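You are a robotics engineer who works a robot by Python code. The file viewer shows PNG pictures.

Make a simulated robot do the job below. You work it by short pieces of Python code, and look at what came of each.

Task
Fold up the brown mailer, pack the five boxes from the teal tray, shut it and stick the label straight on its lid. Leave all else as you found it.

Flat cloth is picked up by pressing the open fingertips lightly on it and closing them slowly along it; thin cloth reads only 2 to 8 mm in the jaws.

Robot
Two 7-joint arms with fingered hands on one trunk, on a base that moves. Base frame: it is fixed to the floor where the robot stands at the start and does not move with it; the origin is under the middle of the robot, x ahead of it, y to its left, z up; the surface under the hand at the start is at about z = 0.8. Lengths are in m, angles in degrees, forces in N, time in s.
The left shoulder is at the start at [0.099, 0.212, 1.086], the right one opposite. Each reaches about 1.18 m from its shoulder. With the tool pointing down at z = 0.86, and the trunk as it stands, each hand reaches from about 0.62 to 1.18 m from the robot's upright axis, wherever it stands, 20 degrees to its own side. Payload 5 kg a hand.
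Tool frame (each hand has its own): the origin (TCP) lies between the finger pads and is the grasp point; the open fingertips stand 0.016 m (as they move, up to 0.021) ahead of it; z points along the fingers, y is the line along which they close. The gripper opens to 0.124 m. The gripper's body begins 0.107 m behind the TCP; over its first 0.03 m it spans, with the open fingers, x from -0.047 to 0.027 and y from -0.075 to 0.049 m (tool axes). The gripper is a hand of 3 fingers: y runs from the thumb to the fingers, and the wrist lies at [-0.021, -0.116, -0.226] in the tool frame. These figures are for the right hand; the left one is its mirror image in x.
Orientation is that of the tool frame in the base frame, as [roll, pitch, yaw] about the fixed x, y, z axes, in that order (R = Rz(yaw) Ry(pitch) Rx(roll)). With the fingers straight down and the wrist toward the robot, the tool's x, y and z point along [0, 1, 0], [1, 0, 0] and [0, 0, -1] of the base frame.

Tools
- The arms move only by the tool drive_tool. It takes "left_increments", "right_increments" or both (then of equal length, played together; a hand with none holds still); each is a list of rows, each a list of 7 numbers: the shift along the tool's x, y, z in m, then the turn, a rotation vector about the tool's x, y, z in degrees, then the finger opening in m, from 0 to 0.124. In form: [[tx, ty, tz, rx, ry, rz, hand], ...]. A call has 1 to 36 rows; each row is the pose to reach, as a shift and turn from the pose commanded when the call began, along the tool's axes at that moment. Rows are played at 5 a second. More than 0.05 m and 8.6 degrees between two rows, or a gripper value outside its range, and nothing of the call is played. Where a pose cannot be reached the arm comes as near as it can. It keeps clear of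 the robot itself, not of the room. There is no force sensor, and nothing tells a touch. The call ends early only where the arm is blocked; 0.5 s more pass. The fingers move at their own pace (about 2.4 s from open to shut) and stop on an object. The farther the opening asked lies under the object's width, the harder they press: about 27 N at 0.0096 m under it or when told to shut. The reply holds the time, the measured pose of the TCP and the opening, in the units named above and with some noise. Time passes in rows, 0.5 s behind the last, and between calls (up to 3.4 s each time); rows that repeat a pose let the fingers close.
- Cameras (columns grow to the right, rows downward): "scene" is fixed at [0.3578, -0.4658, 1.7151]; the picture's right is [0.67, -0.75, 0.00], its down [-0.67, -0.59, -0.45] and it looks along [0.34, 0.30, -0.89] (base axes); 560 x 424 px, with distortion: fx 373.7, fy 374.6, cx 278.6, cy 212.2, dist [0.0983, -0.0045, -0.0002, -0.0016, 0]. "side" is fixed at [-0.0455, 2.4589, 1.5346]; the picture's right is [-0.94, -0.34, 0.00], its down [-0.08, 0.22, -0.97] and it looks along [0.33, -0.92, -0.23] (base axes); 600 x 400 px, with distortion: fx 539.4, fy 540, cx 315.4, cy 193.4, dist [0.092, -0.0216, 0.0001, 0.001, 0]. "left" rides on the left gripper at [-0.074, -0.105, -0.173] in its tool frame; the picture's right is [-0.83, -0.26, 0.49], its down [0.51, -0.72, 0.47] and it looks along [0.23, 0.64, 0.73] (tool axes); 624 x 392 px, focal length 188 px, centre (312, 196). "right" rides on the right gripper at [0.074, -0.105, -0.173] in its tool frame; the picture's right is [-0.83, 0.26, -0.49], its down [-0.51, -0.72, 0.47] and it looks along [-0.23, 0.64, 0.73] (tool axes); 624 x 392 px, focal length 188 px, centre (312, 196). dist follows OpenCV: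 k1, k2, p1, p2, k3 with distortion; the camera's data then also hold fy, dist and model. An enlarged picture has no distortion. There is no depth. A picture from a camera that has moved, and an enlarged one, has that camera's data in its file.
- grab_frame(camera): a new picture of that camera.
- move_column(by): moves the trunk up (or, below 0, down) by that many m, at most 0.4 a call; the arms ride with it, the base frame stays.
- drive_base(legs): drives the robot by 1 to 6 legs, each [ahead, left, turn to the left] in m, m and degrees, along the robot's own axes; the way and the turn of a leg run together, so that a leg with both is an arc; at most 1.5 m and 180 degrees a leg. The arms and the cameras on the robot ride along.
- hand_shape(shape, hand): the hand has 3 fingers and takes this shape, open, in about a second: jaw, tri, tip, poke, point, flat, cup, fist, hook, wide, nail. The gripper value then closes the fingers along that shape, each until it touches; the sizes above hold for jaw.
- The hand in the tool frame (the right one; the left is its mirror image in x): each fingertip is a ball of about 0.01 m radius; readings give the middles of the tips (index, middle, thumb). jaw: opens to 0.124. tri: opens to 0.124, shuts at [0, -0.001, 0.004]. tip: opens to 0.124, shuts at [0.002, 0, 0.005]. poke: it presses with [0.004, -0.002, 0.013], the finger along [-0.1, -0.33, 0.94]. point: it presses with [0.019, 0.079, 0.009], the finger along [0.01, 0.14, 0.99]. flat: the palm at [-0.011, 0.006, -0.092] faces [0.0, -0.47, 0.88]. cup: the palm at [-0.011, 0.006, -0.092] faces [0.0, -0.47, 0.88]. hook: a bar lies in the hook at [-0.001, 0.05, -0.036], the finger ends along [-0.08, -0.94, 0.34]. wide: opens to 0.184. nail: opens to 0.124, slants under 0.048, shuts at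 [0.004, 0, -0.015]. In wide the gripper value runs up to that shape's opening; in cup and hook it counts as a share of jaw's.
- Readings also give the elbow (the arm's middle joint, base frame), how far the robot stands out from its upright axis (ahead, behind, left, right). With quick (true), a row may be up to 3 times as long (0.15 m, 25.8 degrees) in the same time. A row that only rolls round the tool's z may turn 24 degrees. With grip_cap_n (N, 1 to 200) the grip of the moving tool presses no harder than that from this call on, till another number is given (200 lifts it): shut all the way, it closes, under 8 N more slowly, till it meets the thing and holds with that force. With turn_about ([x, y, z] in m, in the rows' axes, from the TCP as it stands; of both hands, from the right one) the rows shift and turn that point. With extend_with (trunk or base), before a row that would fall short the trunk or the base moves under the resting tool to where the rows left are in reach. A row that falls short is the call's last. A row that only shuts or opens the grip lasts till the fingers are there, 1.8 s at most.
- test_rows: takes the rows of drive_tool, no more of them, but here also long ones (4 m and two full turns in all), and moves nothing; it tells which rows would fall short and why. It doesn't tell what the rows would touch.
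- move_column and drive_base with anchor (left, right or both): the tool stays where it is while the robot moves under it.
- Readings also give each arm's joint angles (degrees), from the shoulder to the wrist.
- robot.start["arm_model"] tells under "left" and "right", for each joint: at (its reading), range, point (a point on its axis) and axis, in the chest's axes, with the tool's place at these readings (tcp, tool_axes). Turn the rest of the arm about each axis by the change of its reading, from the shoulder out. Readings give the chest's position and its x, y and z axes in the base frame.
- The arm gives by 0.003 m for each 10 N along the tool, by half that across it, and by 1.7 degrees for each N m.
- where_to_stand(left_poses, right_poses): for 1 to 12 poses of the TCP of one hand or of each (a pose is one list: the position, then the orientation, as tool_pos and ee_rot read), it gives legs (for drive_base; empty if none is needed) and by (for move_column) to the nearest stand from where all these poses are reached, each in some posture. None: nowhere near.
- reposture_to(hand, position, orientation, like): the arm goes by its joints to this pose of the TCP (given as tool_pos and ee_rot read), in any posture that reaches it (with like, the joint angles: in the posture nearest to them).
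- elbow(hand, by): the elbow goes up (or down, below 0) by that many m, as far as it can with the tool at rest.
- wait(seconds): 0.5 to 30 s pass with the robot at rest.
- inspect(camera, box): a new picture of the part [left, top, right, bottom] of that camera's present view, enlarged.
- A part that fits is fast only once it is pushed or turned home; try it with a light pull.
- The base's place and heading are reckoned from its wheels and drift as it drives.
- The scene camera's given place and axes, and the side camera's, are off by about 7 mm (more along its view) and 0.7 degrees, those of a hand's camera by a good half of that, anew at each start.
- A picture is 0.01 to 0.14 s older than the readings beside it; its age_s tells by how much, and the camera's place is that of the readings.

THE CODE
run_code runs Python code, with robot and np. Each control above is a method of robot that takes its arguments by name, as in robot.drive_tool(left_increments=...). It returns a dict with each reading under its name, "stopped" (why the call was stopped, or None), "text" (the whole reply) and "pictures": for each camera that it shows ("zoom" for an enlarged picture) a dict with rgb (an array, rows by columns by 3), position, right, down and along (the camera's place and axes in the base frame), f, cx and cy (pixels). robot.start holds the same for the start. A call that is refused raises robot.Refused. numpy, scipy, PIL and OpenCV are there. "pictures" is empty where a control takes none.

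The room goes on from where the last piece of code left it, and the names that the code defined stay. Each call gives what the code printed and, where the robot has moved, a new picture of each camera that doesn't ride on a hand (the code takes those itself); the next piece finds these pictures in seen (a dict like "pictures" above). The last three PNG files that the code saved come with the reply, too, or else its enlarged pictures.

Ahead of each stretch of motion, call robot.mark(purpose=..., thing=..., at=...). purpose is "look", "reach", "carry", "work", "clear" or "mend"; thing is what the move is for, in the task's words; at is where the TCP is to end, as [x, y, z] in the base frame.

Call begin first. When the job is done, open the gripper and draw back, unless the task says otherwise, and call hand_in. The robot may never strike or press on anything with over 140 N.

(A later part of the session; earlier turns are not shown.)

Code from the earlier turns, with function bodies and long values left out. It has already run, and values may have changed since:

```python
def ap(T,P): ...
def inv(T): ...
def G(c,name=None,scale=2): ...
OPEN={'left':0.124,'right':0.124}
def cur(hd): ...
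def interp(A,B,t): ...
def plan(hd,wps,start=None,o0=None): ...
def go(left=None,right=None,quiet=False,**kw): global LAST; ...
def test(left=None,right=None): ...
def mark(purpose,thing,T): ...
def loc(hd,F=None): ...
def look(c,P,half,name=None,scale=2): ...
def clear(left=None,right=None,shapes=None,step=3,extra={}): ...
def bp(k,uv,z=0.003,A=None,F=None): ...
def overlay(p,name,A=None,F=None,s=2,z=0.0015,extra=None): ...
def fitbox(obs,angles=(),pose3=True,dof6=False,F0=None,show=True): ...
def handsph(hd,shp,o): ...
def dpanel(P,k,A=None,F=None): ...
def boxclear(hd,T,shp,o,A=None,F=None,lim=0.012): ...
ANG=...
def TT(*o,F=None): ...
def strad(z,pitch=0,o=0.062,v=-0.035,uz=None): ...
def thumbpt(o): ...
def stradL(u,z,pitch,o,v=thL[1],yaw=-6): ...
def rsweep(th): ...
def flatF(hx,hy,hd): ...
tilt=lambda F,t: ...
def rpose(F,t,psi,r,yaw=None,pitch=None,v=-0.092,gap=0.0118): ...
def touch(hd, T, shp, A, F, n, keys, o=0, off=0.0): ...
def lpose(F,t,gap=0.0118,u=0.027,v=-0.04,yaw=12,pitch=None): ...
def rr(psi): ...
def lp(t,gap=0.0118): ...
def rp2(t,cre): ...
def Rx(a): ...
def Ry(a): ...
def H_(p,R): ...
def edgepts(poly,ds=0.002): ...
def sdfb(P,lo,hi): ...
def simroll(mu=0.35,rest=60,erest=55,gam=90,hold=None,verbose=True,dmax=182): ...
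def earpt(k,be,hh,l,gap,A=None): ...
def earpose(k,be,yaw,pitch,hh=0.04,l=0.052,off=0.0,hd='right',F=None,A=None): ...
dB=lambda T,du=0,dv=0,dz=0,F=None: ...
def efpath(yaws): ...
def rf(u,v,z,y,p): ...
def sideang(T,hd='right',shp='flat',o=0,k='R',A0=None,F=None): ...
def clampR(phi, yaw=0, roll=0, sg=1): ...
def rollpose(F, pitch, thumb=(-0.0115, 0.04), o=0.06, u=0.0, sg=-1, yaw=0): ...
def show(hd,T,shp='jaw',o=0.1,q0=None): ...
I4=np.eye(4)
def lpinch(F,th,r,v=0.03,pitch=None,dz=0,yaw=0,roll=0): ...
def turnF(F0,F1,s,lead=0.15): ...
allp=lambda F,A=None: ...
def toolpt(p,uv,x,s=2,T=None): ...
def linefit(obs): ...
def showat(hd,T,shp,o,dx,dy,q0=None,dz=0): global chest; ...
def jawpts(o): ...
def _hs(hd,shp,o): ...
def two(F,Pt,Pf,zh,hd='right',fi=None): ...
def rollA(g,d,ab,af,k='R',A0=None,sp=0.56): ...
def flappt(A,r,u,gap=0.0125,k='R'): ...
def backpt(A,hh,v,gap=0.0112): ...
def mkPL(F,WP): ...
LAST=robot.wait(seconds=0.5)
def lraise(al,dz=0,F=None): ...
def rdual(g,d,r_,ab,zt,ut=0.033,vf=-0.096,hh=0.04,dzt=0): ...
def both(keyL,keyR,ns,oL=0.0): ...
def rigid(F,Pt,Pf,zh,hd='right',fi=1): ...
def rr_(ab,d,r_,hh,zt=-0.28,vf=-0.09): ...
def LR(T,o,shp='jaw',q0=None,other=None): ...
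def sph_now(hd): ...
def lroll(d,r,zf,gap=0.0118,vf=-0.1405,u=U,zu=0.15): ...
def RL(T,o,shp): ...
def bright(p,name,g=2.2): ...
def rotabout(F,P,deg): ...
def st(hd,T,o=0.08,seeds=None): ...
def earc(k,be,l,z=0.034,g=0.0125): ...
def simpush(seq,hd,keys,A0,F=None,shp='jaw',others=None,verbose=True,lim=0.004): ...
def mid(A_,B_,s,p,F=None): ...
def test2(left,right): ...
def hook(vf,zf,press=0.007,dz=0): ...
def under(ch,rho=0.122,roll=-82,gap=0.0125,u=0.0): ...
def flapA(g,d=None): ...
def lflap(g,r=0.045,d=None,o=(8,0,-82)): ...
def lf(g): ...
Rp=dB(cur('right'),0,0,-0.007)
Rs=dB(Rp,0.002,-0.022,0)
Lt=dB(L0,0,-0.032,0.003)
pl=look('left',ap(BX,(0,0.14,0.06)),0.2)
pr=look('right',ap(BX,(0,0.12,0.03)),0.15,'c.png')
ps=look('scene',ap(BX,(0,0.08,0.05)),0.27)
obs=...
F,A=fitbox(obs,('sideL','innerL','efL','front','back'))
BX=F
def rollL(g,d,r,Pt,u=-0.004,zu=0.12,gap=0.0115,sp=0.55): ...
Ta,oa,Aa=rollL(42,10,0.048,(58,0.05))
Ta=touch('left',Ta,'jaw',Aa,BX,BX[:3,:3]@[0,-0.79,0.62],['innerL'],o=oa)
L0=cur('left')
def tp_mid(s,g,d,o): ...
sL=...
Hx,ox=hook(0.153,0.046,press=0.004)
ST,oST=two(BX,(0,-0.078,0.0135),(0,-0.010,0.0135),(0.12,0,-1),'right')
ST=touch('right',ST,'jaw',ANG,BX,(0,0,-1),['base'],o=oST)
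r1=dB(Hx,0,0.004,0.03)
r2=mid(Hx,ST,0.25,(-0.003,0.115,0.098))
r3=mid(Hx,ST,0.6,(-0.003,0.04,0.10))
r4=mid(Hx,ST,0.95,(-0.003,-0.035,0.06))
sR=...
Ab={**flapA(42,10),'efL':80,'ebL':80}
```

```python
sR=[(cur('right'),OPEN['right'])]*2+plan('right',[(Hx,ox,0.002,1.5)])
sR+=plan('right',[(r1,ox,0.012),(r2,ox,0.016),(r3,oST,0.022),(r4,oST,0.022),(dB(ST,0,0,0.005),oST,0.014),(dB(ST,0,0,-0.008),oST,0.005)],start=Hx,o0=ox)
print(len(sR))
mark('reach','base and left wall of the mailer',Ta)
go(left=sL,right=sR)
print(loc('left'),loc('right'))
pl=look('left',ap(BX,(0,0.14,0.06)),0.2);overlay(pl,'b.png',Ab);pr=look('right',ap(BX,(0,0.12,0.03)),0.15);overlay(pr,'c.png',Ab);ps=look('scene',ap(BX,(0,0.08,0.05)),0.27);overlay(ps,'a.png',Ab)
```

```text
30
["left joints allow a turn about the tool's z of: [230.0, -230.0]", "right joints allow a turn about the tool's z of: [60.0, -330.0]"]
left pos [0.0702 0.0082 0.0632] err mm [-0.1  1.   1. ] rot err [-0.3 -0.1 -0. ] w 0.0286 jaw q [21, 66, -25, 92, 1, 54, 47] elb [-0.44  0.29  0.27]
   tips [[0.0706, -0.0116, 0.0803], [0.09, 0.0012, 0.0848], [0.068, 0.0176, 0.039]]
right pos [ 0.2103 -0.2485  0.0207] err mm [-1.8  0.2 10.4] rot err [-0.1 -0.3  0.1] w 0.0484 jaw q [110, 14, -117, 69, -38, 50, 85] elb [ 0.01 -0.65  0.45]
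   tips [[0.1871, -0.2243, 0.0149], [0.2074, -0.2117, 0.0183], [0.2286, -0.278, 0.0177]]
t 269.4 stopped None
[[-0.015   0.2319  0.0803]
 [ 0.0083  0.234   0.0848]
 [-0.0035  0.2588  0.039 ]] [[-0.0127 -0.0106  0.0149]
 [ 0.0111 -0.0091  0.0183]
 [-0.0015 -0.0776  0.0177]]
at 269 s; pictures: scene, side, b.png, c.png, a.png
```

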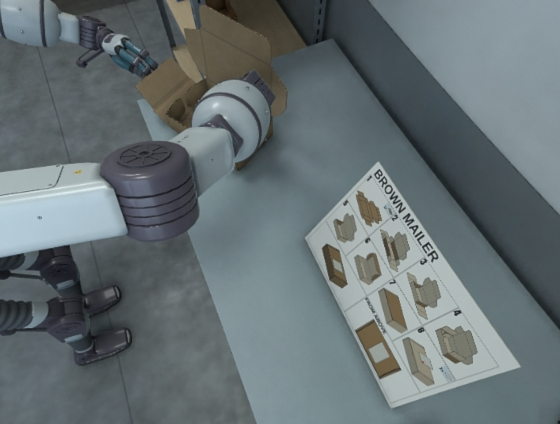

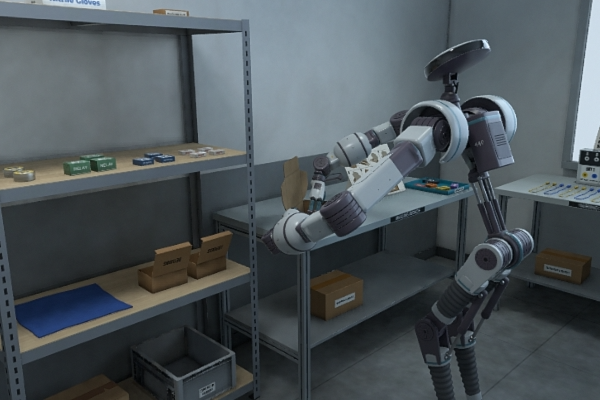

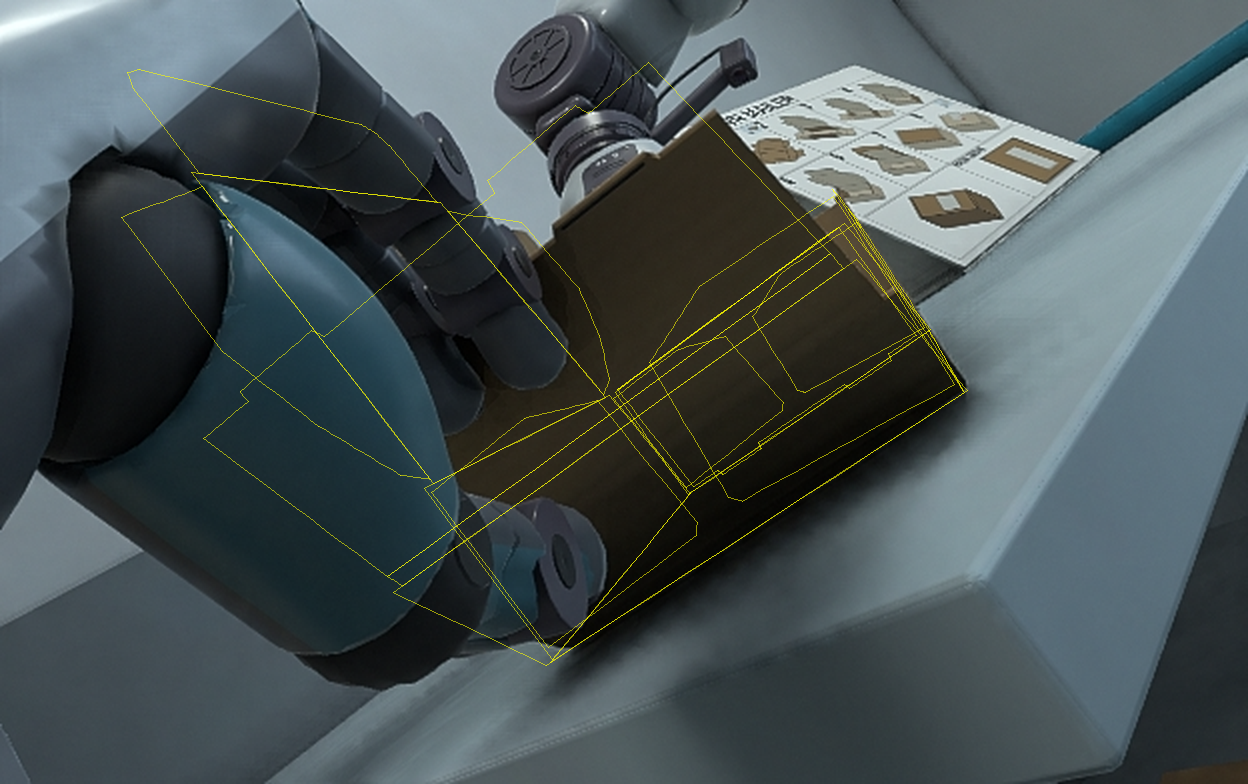

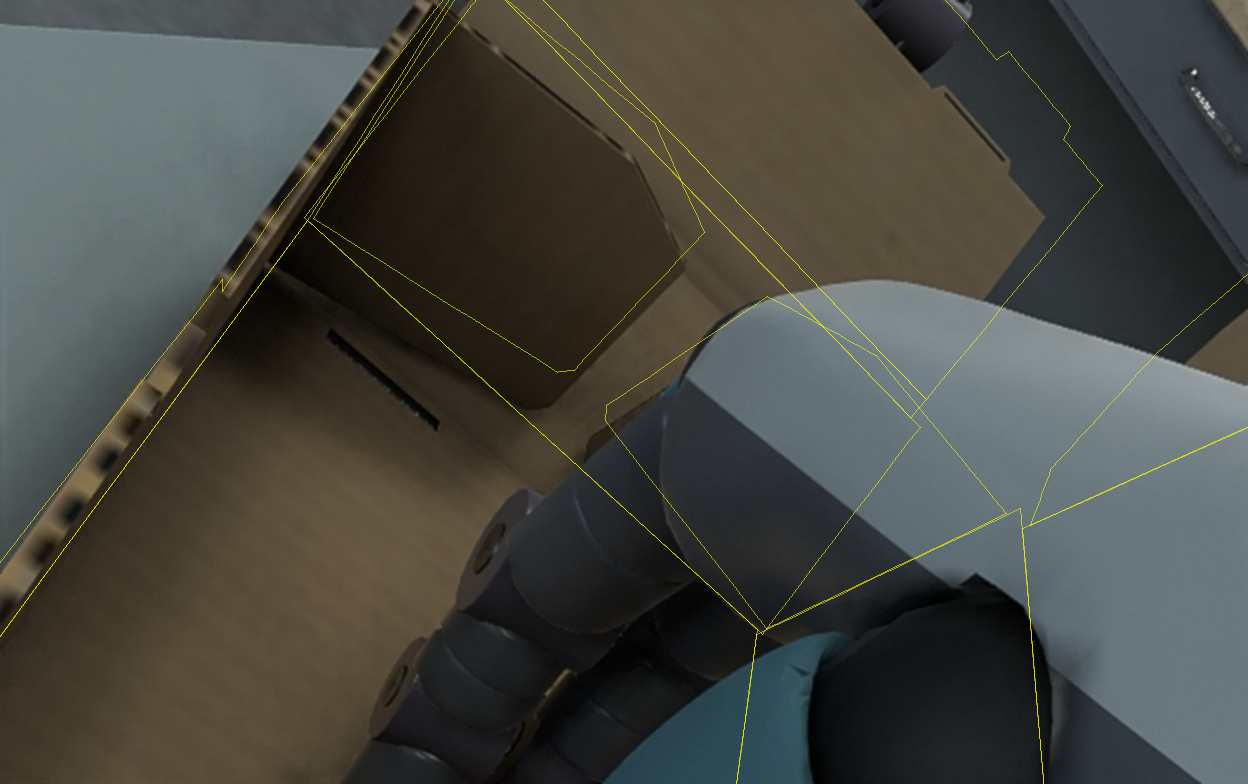

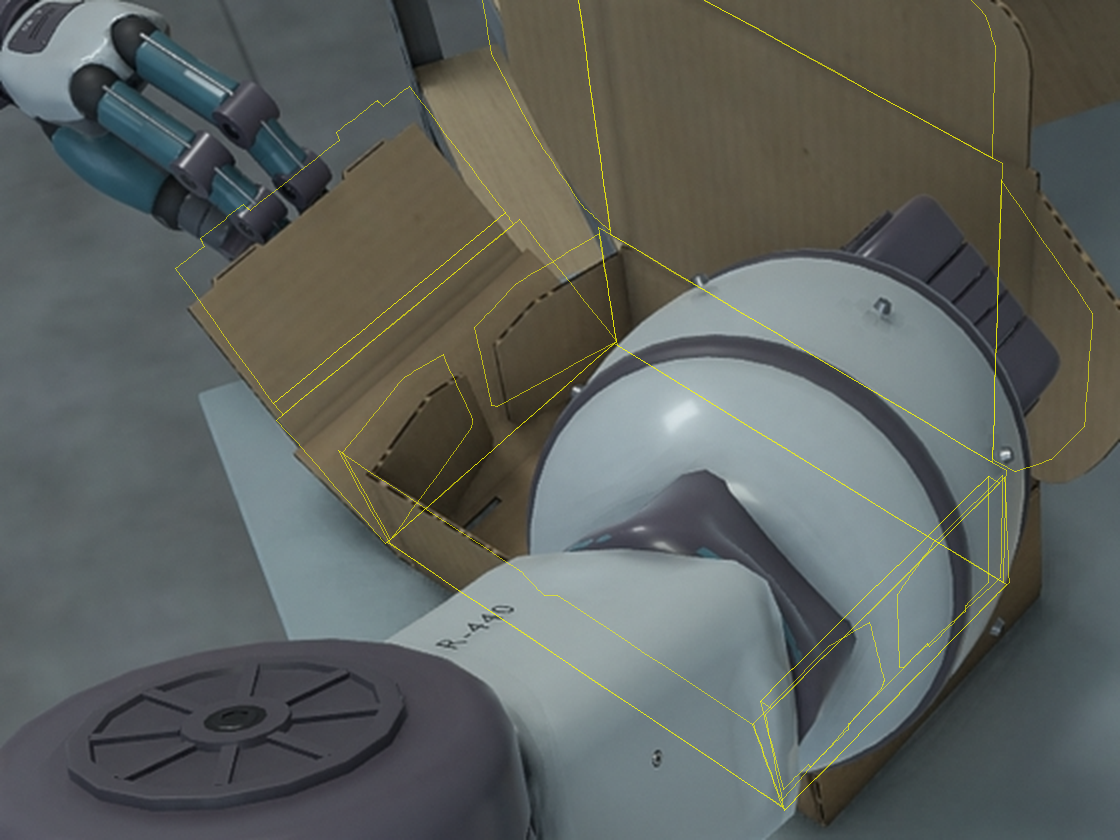

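```python
ANG.update({'sideL':38,'spineL':6,'innerL':5,'efL':80,'ebL':80})
obs=[('innerL',(-0.0755,0.279,0.0015),ps,(190,309),2),('innerL',(0.0755,0.279,0.0015),ps,(417,124),2),('sideL',(-0.083,0.2015,0.0015),ps,(294,457),2),('front',(-0.154,0.126,0.0015),ps,(368,473),2),('back',(0.155,0.126,0.0015),ps,(622,247),2),
('base',(0.083,-0.1295,0.0),ps,(1041,596),2),('base',(-0.083,-0.1295,0.0),ps,(825,826),2),('tuck',(0.315,-0.113,0.0015),ps,(1030,168),2),('base',(-0.027,0.1218),ps,(498,500),2),('efL',(-0.136,0.202,0.0015),ps,(460,376),2),('ebL',(0.137,0.202,0.0015),ps,(497,343),2),
('innerL',(-0.0755,0.279,0.0015),pl,(714,112),2),
('base',(-0.027,0.1218),pr,(438,426),2),('base',(-0.06,0.1218),pr,(330,332),2),('efL',(-0.136,0.202,0.003),pr,(685,264),2),('innerL',(0.0755,0.279),pr,(1045,217),2)]
F,A=fitbox(obs,('sideL','innerL','efL','ebL','front','back'));print(loc('right',F),loc('left',F))
BX=F;ANG.update(A)
RK=[rollL(38,8,0.048,(58,0.052)),rollL(52,17,0.048,(62,0.06)),rollL(68,24,0.048,(66,0.07)),rollL(82,28,0.048,(68,0.08)),rollL(89,38,0.049,(0.143,0.036)),rollL(90,58,0.05,(0.141,0.036)),rollL(90,80,0.05,(0.141,0.037)),rollL(90,102,0.05,(0.141,0.038)),rollL(90,124,0.052,(0.141,0.039)),rollL(90,146,0.057,(0.141,0.04)),rollL(90,163,0.062,(0.141,0.04),sp=0.54)]
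PRn,RRn,nhR=sph_now('right')
for T,o,A_ in RK:
    Tb=inv(BX)@T;print(Tb[:3,3].round(3),round(o,3),'pitch',round(np.degrees(np.arcsin(Tb[2,1]))),{k:v for k,v in boxclear('left',T,'jaw',o,A_,lim=0.004).items() if k[0]!='e'},LR(T,o)[0],round(float(min((dpanel(PRn,k,A_)-RRn).min() for k in('innerL',))),3))
```

```text
pose [ 0.2026 -0.225  -0.    ] [-0.  -0.  29.6] {'sideL': np.float64(28.8), 'innerL': np.float64(16.5), 'efL': np.float64(76.4), 'ebL': np.float64(78.2), 'front': np.float64(85.5), 'back': np.float64(85.2)} res mm [0.7 0.2 0.6 0.4 1.3 1.2 2.6 0.7 1.1 1.  1.  1.6 2.9 2.8 0.6 1.1]
[[-0.0131  0.0082  0.0149]
 [ 0.0108  0.0091  0.0183]
 [-0.0036 -0.059   0.0177]] [[-0.0093  0.2507  0.0803]
 [ 0.014   0.2523  0.0848]
 [ 0.0029  0.2774  0.039 ]]
[-0.006  0.249  0.058] 0.031 pitch 59 {'innerL': (-10, (16, 40, -13))} 0.179 0.146
[-0.006  0.222  0.081] 0.039 pitch 63 {'innerL': (0, (-9, 30, 5))} 0.156 0.131
[-0.006  0.184  0.094] 0.049 pitch 67 {'innerL': (-1, (-9, 35, 5))} 0.125 0.112
[-0.006  0.15   0.094] 0.059 pitch 69 {'innerL': (-1, (-9, 40, 5))} 0.096 0.091
[-0.006  0.128  0.083] 0.078 pitch 69 {'sideL': (2, (0, -49, 3)), 'innerL': (-2, (-9, 49, 5))} 0.072 0.063
[-0.006  0.118  0.078] 0.076 pitch 58 {'sideL': (0, (0, -48, 3)), 'innerL': (-2, (-9, 48, 5))} 0.051 0.037
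[-0.006  0.111  0.071] 0.07 pitch 45 {'sideL': (0, (0, -45, 3)), 'innerL': (-2, (-9, 45, 5))} 0.034 0.017
[-0.006  0.108  0.062] 0.06 pitch 32 {'sideL': (0, (0, -41, 3)), 'innerL': (-1, (-9, 40, 5))} 0.021 0.007
[-0.006  0.108  0.052] 0.05 pitch 16 {'sideL': (0, (0, -36, 3)), 'innerL': (-1, (-9, 35, 5))} 0.014 0.025
[-0.006  0.11   0.041] 0.04 pitch -3 {'sideL': (0, (0, -31, 3)), 'innerL': (-2, (-9, 30, 5))} 0.001 0.05
[-0.006  0.115  0.033] 0.032 pitch -22 {'sideL': (0, (0, -41, -35)), 'spineL': (0, (0, -41, -35)), 'innerL': (-2, (-9, 26, 5))} -0.007 0.069
at 269 s; pictures: none, as the robot has not moved
```

```python
def rollT(*a,**k):
    T,o,A_=rollL(*a,**k);an=np.radians(A_['sideL']+A_['spineL']+A_['innerL'])
    return touch('left',T,'jaw',A_,BX,BX[:3,:3]@[0,-np.sin(an),np.cos(an)],['innerL'],o=o),o,A_
RK1=[rollT(30,22,0.04,(62,0.05)),rollT(42,26,0.036,(64,0.055)),rollT(53,28,0.036,(66,0.06)),rollT(62,29,0.038,(67,0.066))]
for T,o,A_ in RK1: print((inv(BX)@T)[:3,3].round(3),round(o,3))
sL=plan('left',[(T,o,0.008) for T,o,_ in RK1]);clear(left=sL)
mark('work','left side wall of the mailer',sL[-1][0])
go(left=sL)
pr=look('right',ap(BX,(0,0.12,0.03)),0.15);overlay(pr,'c.png',RK1[-1][2]);ps=look('scene',ap(BX,(0,0.08,0.05)),0.27);overlay(ps,'a.png',RK1[-1][2])
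```

```text
[-0.006  0.251  0.043] 0.029
[-0.006  0.226  0.062] 0.034
[-0.006  0.208  0.074] 0.039
[-0.006  0.192  0.082] 0.045
clear: {('left', 'table(hand)'): (0.007, 3)} ik err 0.0 {'left': [24, 57, -26, 93, 2, 51, 45], 'right': [92, 17, -87, 68, -70, 64, 96]}
["left joints allow a turn about the tool's z of: [230.0, -220.0]"]
left pos [ 0.1012 -0.0601  0.0825] err mm [-0.9  1.   0.3] rot err [-0.2 -0.2 -0.1] w 0.0462 jaw q [24, 57, -25, 93, 2, 52, 45] elb [-0.43  0.26  0.21]
   tips [[0.1023, -0.0814, 0.1125], [0.1208, -0.0666, 0.1122], [0.0989, -0.0513, 0.0507]]
right pos [ 0.2108 -0.2484  0.021 ] err mm [-1.3  0.2 10.7] rot err [ 0.   0.  -0.1] w 0.0469 jaw q [110, 14, -117, 69, -38, 50, 84] elb [ 0.01 -0.65  0.44]
   tips [[0.1872, -0.2247, 0.0159], [0.2081, -0.2117, 0.0188], [0.2294, -0.2785, 0.0163]]
t 272.7 stopped None
at 273 s; pictures: scene, side, c.png, a.png
```

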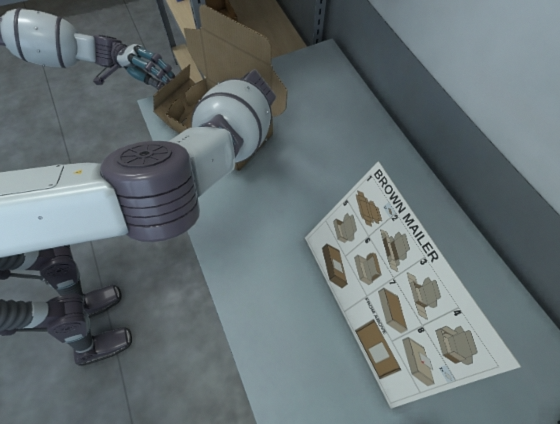

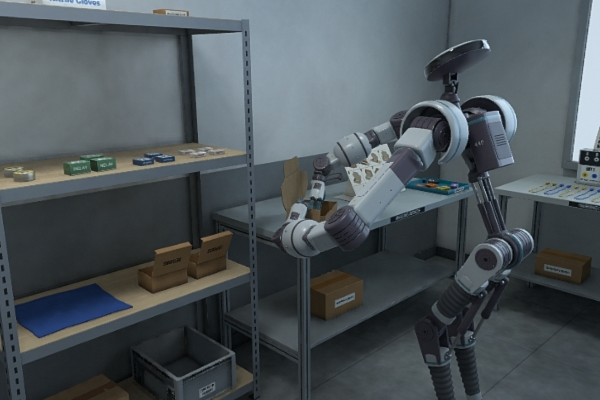

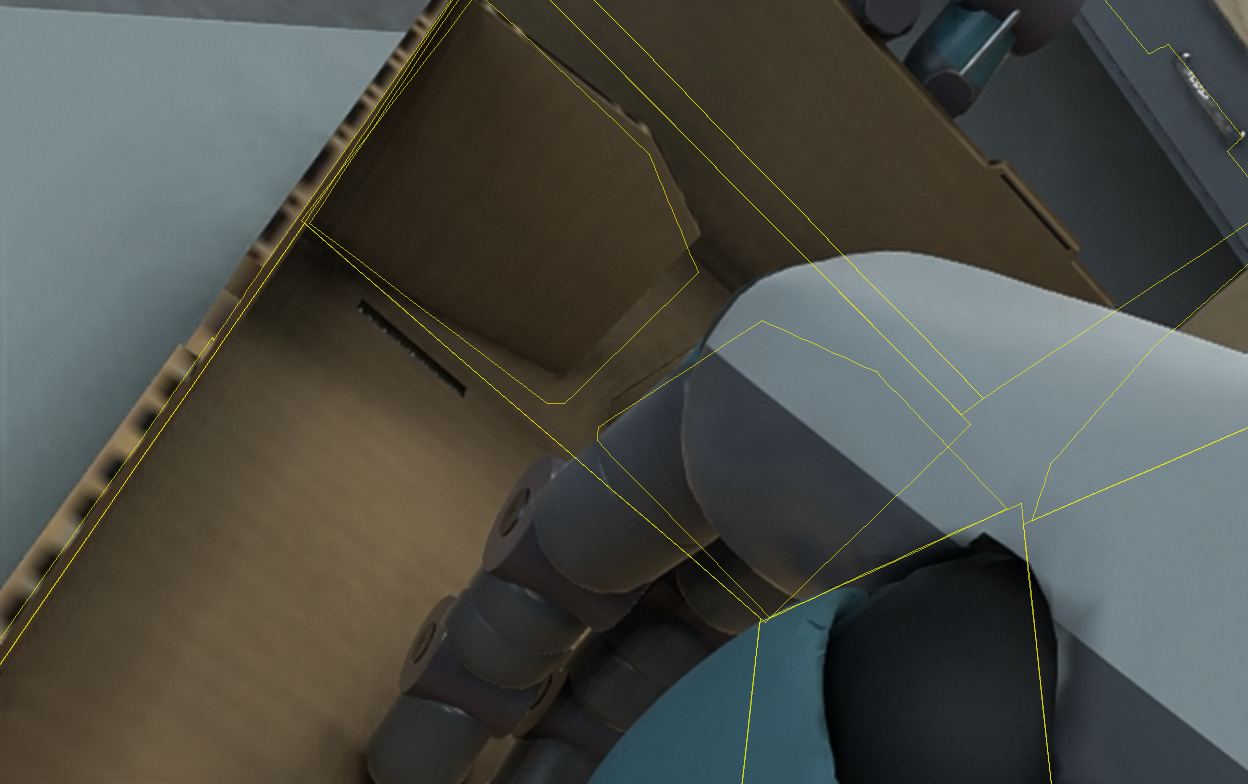

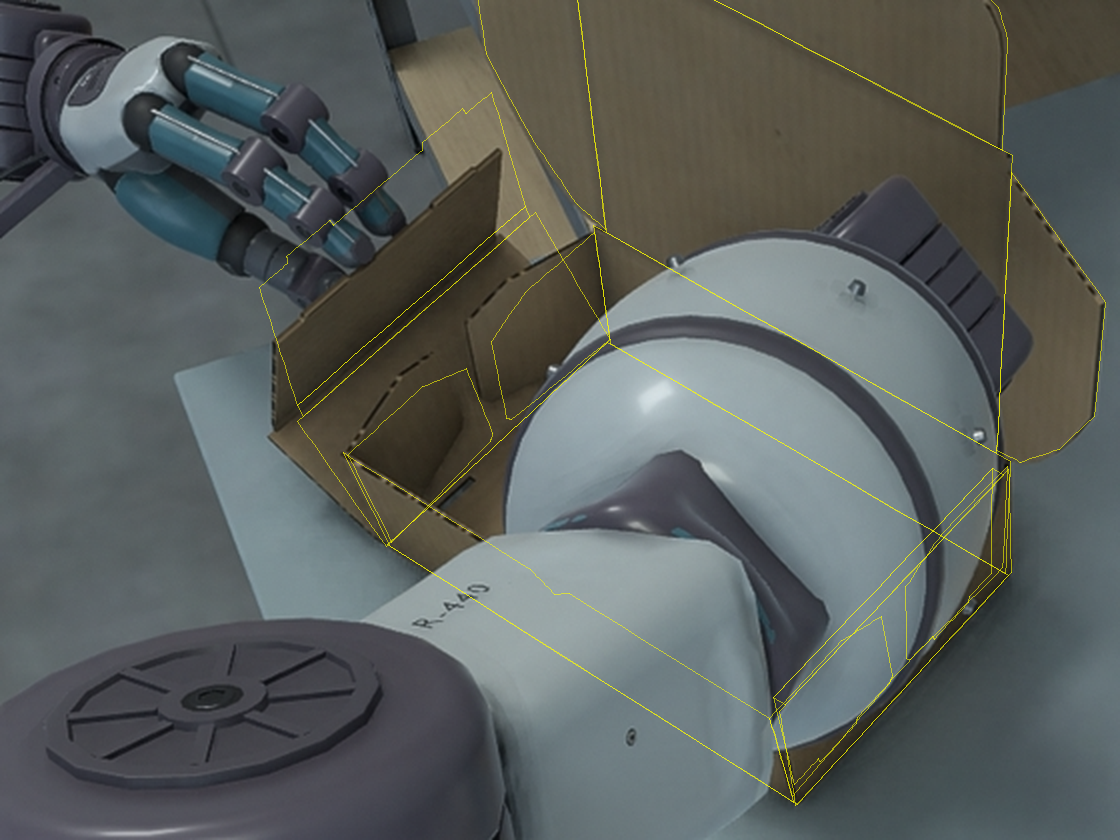

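```python
ANG.update({'sideL':32,'spineL':40,'innerL':35})
pl=G('left');pd=look('side',ap(BX,(0,0.14,0.04)),0.25)
obs=[('innerL',(-0.0755,0.279,0.0015),ps,(273,342),2),('innerL',(0.0755,0.279,0.0015),ps,(501,150),2),('sideL',(-0.083,0.2015,0.0015),ps,(270,437),2),('front',(-0.154,0.126,0.0015),ps,(344,456),2),('back',(0.155,0.126,0.0015),ps,(597,229),2),
('base',(0.083,-0.1295,0.0),ps,(1012,572),2),('base',(-0.083,-0.1295,0.0),ps,(797,803),2),('tuck',(0.315,-0.113,0.0015),ps,(1004,152),2),('base',(-0.027,0.1218),ps,(473,481),2),('efL',(-0.136,0.202,0.0015),ps,(434,354),2),('ebL',(0.137,0.202,0.0015),ps,(469,321),2),
('base',(-0.027,0.1218),pr,(464,392),2),('base',(-0.06,0.1218),pr,(360,303),2),('efL',(-0.136,0.202,0.003),pr,(699,234),2),('innerL',(0.058,0.279),pr,(1074,262),2)]
F,A=fitbox(obs,('sideL','innerL','efL','ebL','front','back'));print(loc('left',F),loc('right',F))
print(bp('efL',(-0.115,0.202),0.0015,A,I4),bp('ebL',(0.115,0.202),0.0015,A,I4),bp('efL',(-0.085,0.199),0.0015,A,I4),bp('ebL',(0.085,0.199),0.0015,A,I4),bp('innerL',(0,0.279),0.0015,A,I4),bp('sideL',(0,0.2015),0.0015,A,I4))
overlay(pl,'b.png',A,F);overlay(pd,'c.png',A,F)
```

```text
pose [ 0.2031 -0.2255 -0.    ] [-0.  -0.  29.7] {'sideL': np.float64(29.4), 'innerL': np.float64(43.4), 'efL': np.float64(76.1), 'ebL': np.float64(76.2), 'front': np.float64(85.1), 'back': np.float64(85.2)} res mm [1.7 0.5 0.6 0.7 1.7 2.6 3.4 0.7 1.4 0.6 1.2 3.  3.  0.8 2.6]
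[[-0.0161  0.1751  0.1125]
 [ 0.0073  0.1788  0.1122]
 [-0.0041  0.2029  0.0507]] [[-0.0134  0.0085  0.0159]
 [ 0.0112  0.0095  0.0188]
 [-0.0035 -0.059   0.0163]]
[-0.0103  0.1435  0.0407] [0.0093 0.1434 0.0416] [-0.0107  0.1428  0.0106] [0.0097 0.1426 0.0115] [0.     0.1667 0.1091] [0.     0.192  0.0376]
at 273 s; pictures: b.png, c.png
```

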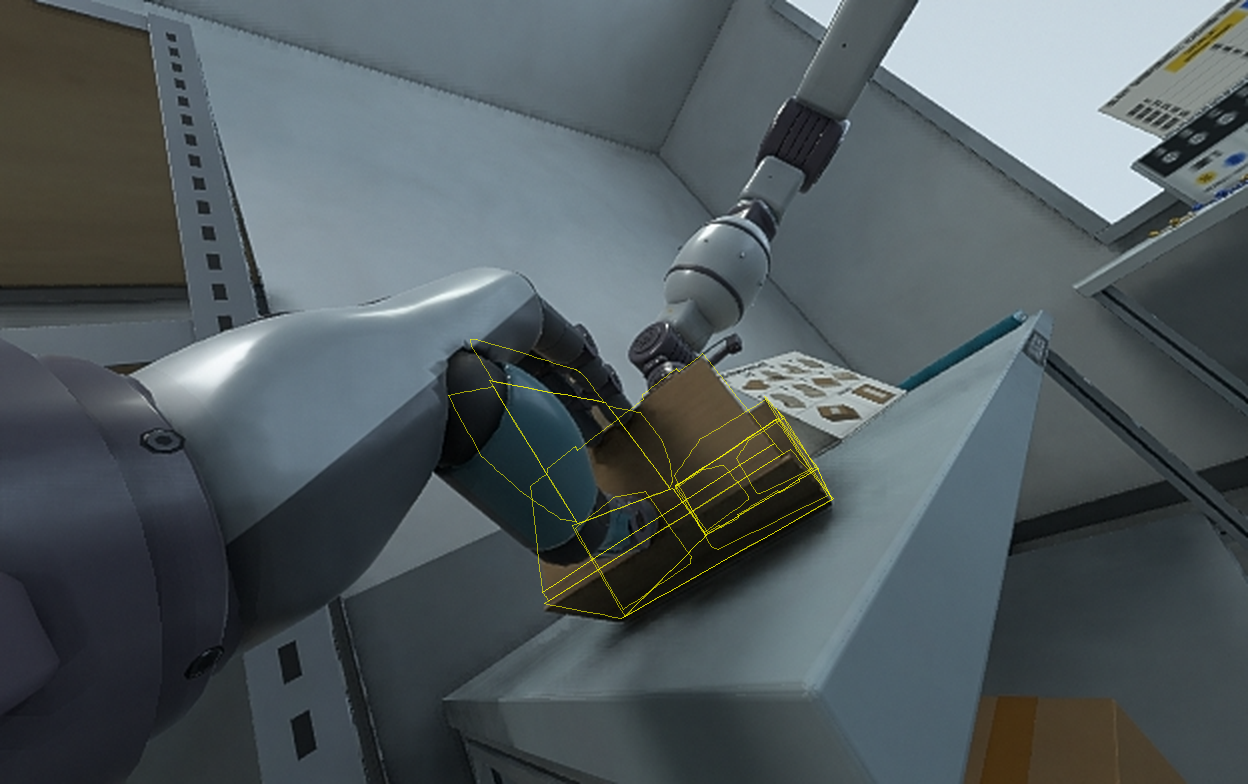

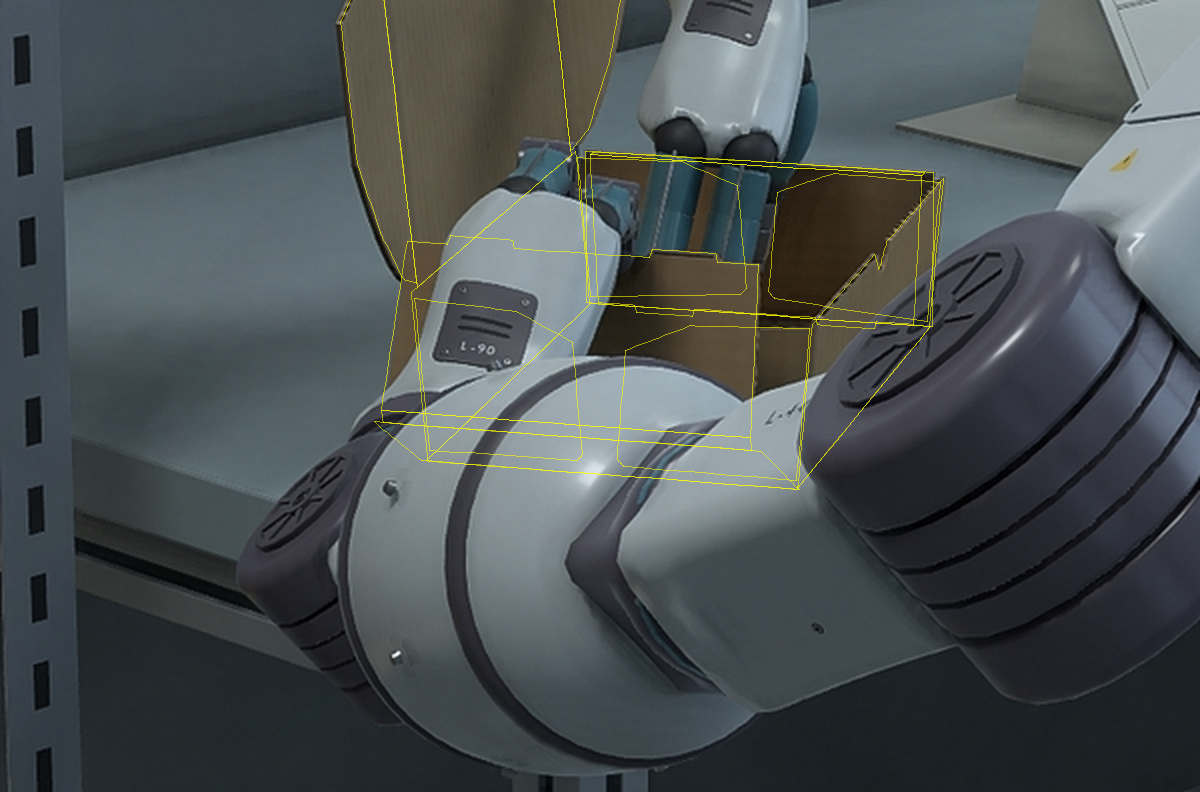

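```python
BX=F;ANG.update(A);ANG.update({'spineL':19,'innerL':16})
def tf(Pt,Pf,u=0.0,zu=0.05):
    Pt=np.array([u,*Pt]);Pf=np.array([u,*Pf]);y=(Pf-Pt)/np.linalg.norm(Pf-Pt);z=np.cross([1,0,0],y);z[0]+=zu
    return two(BX,Pt,Pf,z,'left')
def thw(g,rho,gap=0.0127): g=np.radians(g);return (0.128+rho*np.cos(g)+gap*np.sin(g),0.0015+rho*np.sin(g)-gap*np.cos(g))
def pol(P,pitch,d): a=np.radians(pitch);return (P[0]-d*np.cos(a),P[1]+d*np.sin(a))
S=[((0.214,0.048),(0.176,0.134)),((0.216,0.038),(0.160,0.10)),((0.213,0.028),(0.164,0.064)),((0.200,0.022),(0.159,0.047)),
   (thw(34,0.069),(0.149,0.047)),(thw(45,0.069),(0.140,0.051)),(thw(60,0.068),(0.131,0.058)),(thw(72,0.064),(0.122,0.074)),(thw(82,0.059),(0.098,0.10)),
   (thw(88,0.055),pol(thw(88,0.055),45,0.118)),(thw(88,0.051),pol(thw(88,0.051),56,0.132)),(thw(88,0.047),pol(thw(88,0.047),70,0.132))]
SK=[tf(*s) for s in S]
for T,o in SK: Tb=inv(BX)@T;print(Tb[:3,3].round(3),round(o,3),round(np.degrees(np.arcsin(Tb[2,1]))),LR(T,o)[0],end=' | ')
sM=plan('left',[(T,o,0.009,5) for T,o in SK[:4]]);n1=len(sM)
sM+=plan('left',[(T,o,0.005,3.5) for T,o in SK[4:7]]+[(T,o,0.008,5) for T,o in SK[7:]],start=SK[3][0],o0=SK[3][1])
print(n1,len(sM))
A_=dict(ANG)
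for i,(T,o) in enumerate(sM):
    P,R=handsph('left','jaw',o);Pw=ap(T,P);th=P[:,1]<-0.005
    if i>3:
        while min((dpanel(Pw[th&(P[:,2]>-0.04)],k,A_)-R[th&(P[:,2]>-0.04)]).min() for k in('sideL','spineL'))<-0.0003 and A_['sideL']<95: A_['sideL']+=1
    for k in('efL','ebL'):
        A_[k]=76 if A_['sideL']<31 else np.degrees(np.arccos(min(1,(0.0015+0.0085/np.tan(np.radians(min(89,A_['sideL']))))/0.075)));need=A_[k];A_[k]=min(A_[k],76)
        while (dpanel(Pw,k,A_)-R).min()<-0.0003 and A_[k]<130: A_[k]+=1
    d={k:(round(float((dpanel(Pw,k,A_)-R).min()*1000)),(P[(dpanel(Pw,k,A_)-R).argmin()]*1000).round().astype(int).tolist()) for k in('innerL','sideL','base','lid')}
    print(i,round(o,3),'g',round(A_['sideL']),'ears',round(A_['efL']),round(A_['ebL']),'need',round(need),{k:v for k,v in d.items() if v[0]<6})
```

```text
[-0.002  0.198  0.093] 0.074 67 0.138 | [-0.002  0.191  0.072] 0.063 49 0.111 | [-0.002  0.191  0.049] 0.04 37 0.109 | [-0.002  0.182  0.038] 0.027 33 0.101 | [-0.002  0.172  0.042] 0.026 23 0.087 | [-0.002  0.164  0.05 ] 0.026 13 0.072 | [-0.002  0.152  0.06 ] 0.021 7 0.059 | [-0.002  0.142  0.07 ] 0.02 24 0.066 | [-0.002  0.126  0.082] 0.045 41 0.053 | [-0.002  0.103  0.1  ] 0.098 46 0.032 | [-0.002  0.108  0.109] 0.112 57 0.051 | [-0.002  0.123  0.111] 0.112 71 0.08 | 12 38
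0 0.051 g 29 ears 76 76 need 76 {'innerL': (-8, [0, -36, 3]), 'sideL': (5, [0, -36, 3])}
1 0.062 g 29 ears 76 76 need 76 {'innerL': (-4, [0, -41, 3])}
2 0.073 g 29 ears 76 76 need 76 {'innerL': (1, [0, -47, 3])}
3 0.071 g 29 ears 76 76 need 76 {'innerL': (3, [0, -46, 3])}
4 0.068 g 29 ears 76 76 need 76 {'innerL': (5, [0, -45, 3])}
5 0.066 g 29 ears 76 76 need 76 {}
6 0.063 g 29 ears 76 76 need 76 {}
7 0.055 g 29 ears 76 76 need 76 {}
8 0.046 g 29 ears 76 76 need 76 {}
9 0.038 g 29 ears 76 76 need 76 {}
10 0.031 g 29 ears 76 76 need 76 {'sideL': (5, [0, -26, 4])}
11 0.027 g 29 ears 76 76 need 76 {'innerL': (5, [-11, 12, -106]), 'sideL': (5, [0, -24, 4])}
12 0.027 g 29 ears 76 77 need 76 {'innerL': (5, [0, -29, -4]), 'sideL': (3, [0, -24, 4])}
13 0.026 g 30 ears 80 81 need 76 {'innerL': (2, [0, -29, -4]), 'sideL': (0, [0, -24, 4])}
14 0.026 g 33 ears 84 85 need 79 {'innerL': (2, [0, -28, -4]), 'sideL': (0, [0, -24, 4])}
15 0.026 g 37 ears 87 88 need 80 {'innerL': (3, [0, -28, -4]), 'sideL': (1, [0, -24, 4])}
16 0.026 g 41 ears 91 91 need 81 {'innerL': (3, [0, -28, -4]), 'sideL': (1, [0, -24, 4])}
17 0.026 g 44 ears 94 94 need 82 {'innerL': (2, [0, -28, -4]), 'sideL': (0, [0, -24, 4])}
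18 0.024 g 49 ears 96 96 need 83 {'innerL': (3, [0, -28, -4]), 'sideL': (0, [0, -23, 4])}
19 0.023 g 54 ears 97 98 need 84 {'innerL': (4, [0, -27, -4]), 'sideL': (0, [0, -22, 4])}
20 0.021 g 59 ears 99 76 need 85 {'innerL': (3, [-11, 12, -106]), 'sideL': (0, [0, -22, 4])}
21 0.021 g 62 ears 76 76 need 85 {'innerL': (1, [-11, 22, -100]), 'sideL': (0, [0, -21, 4])}
22 0.02 g 66 ears 76 76 need 86 {'innerL': (0, [-10, 39, -81]), 'sideL': (0, [0, -21, 4])}
23 0.02 g 70 ears 76 76 need 87 {'innerL': (-9, [-10, 43, -67]), 'sideL': (1, [0, -21, 4])}
24 0.023 g 73 ears 76 76 need 87 {'innerL': (-13, [-10, 45, -60]), 'sideL': (1, [0, -22, 4])}
25 0.03 g 75 ears 76 76 need 87 {'innerL': (-13, [-10, 49, -54]), 'sideL': (0, [0, -26, 4])}
26 0.038 g 78 ears 76 76 need 88 {'innerL': (-10, [-10, 52, -47]), 'sideL': (0, [0, -29, 3])}
27 0.045 g 82 ears 76 78 need 88 {'innerL': (-10, [16, 51, -27]), 'sideL': (1, [0, -33, 3])}
28 0.057 g 83 ears 76 79 need 88 {'innerL': (-10, [-9, 55, -28]), 'sideL': (0, [0, -39, 3])}
29 0.069 g 84 ears 78 80 need 88 {'innerL': (-3, [-9, 59, -28]), 'sideL': (0, [0, -45, 3])}
30 0.08 g 85 ears 80 82 need 88 {'sideL': (0, [0, -51, 3])}
31 0.092 g 87 ears 82 83 need 89 {'sideL': (0, [0, -56, 3])}
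32 0.101 g 87 ears 83 84 need 89 {'sideL': (0, [0, -61, 2])}
33 0.108 g 87 ears 83 84 need 89 {'sideL': (0, [0, -64, 2])}
34 0.112 g 88 ears 83 84 need 89 {'sideL': (0, [0, -66, 2])}
35 0.112 g 88 ears 83 84 need 89 {'sideL': (1, [0, -66, 2])}
36 0.112 g 88 ears 84 84 need 89 {'sideL': (0, [0, -66, 2])}
37 0.112 g 88 ears 84 85 need 89 {'sideL': (0, [0, -66, 2])}
at 273 s; pictures: none, as the robot has not moved
```

```python
S[0]=((0.217,0.047),(0.178,0.134))
S[6]=(thw(60,0.067),(0.131,0.053));S[7]=(thw(72,0.064),(0.119,0.059))
SK=[tf(*s) for s in S]
sM=plan('left',[(T,o,0.009,5) for T,o in SK[:4]])
sM+=plan('left',[(T,o,0.005,3.5) for T,o in SK[4:8]],start=SK[3][0],o0=SK[3][1])
print(len(sM),[round(o,3) for T,o in SK]);clear(left=sM);test(left=sM)
mark('mend','left ears and side wall of the mailer',sM[-1][0])
go(left=sM)
print(loc('left'),LAST['left_fingertips'])
A_={**ANG,'sideL':72,'efL':100,'ebL':100}
pr=look('right',ap(BX,(0,0.12,0.03)),0.15,'c.png');ps=look('scene',ap(BX,(0,0.08,0.05)),0.27);overlay(ps,'a.png',A_);pl=G('left');overlay(pl,'b.png',A_)
```

```text
25 [0.075, 0.063, 0.04, 0.027, 0.026, 0.026, 0.02, 0.02, 0.045, 0.098, 0.112, 0.112]
clear: {('left', 'table(hand)'): (0.012, 12), 'LR': (0.049, 24)} ik err 0.0001 {'left': [86, 65, -81, 106, -87, 42, 147], 'right': [91, 17, -85, 68, -72, 65, 96]}
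left_increments 25 every row is in reach
left fingertips at the last pose, as now bent (base frame): [[0.789, 0.254, 0.859], [0.812, 0.258, 0.86], [0.796, 0.323, 0.857]]
["left joints allow a turn about the tool's z of: [340.0, -10.0]"]
left pos [ 0.1321 -0.1049  0.0639] err mm [-0.2  0.6  1. ] rot err [-0.1  0.   0.1] w 0.0206 jaw q [88, 65, -83, 107, -87, 41, 147] elb [-0.25  0.28  0.39]
   tips [[0.1331, -0.1248, 0.0591], [0.1542, -0.1158, 0.0615], [0.1233, -0.0854, 0.0601]]
right pos [ 0.2106 -0.2485  0.0209] err mm [-1.4  0.1 10.6] rot err [-0.1 -0.  -0.1] w 0.0474 jaw q [110, 14, -117, 69, -38, 50, 85] elb [ 0.01 -0.65  0.44]
   tips [[0.1873, -0.2239, 0.0157], [0.2079, -0.2118, 0.0186], [0.2292, -0.2786, 0.0163]]
t 278.2 stopped None
[[-0.0108  0.1222  0.0591]
 [ 0.012   0.1195  0.0615]
 [ 0.0001  0.1612  0.0601]] [[-0.0076, 0.0183, 0.0051], [0.0154, 0.0191, 0.004], [0.0, -0.0215, 0.0029]]
at 278 s; pictures: scene, side, c.png, a.png, b.png
```

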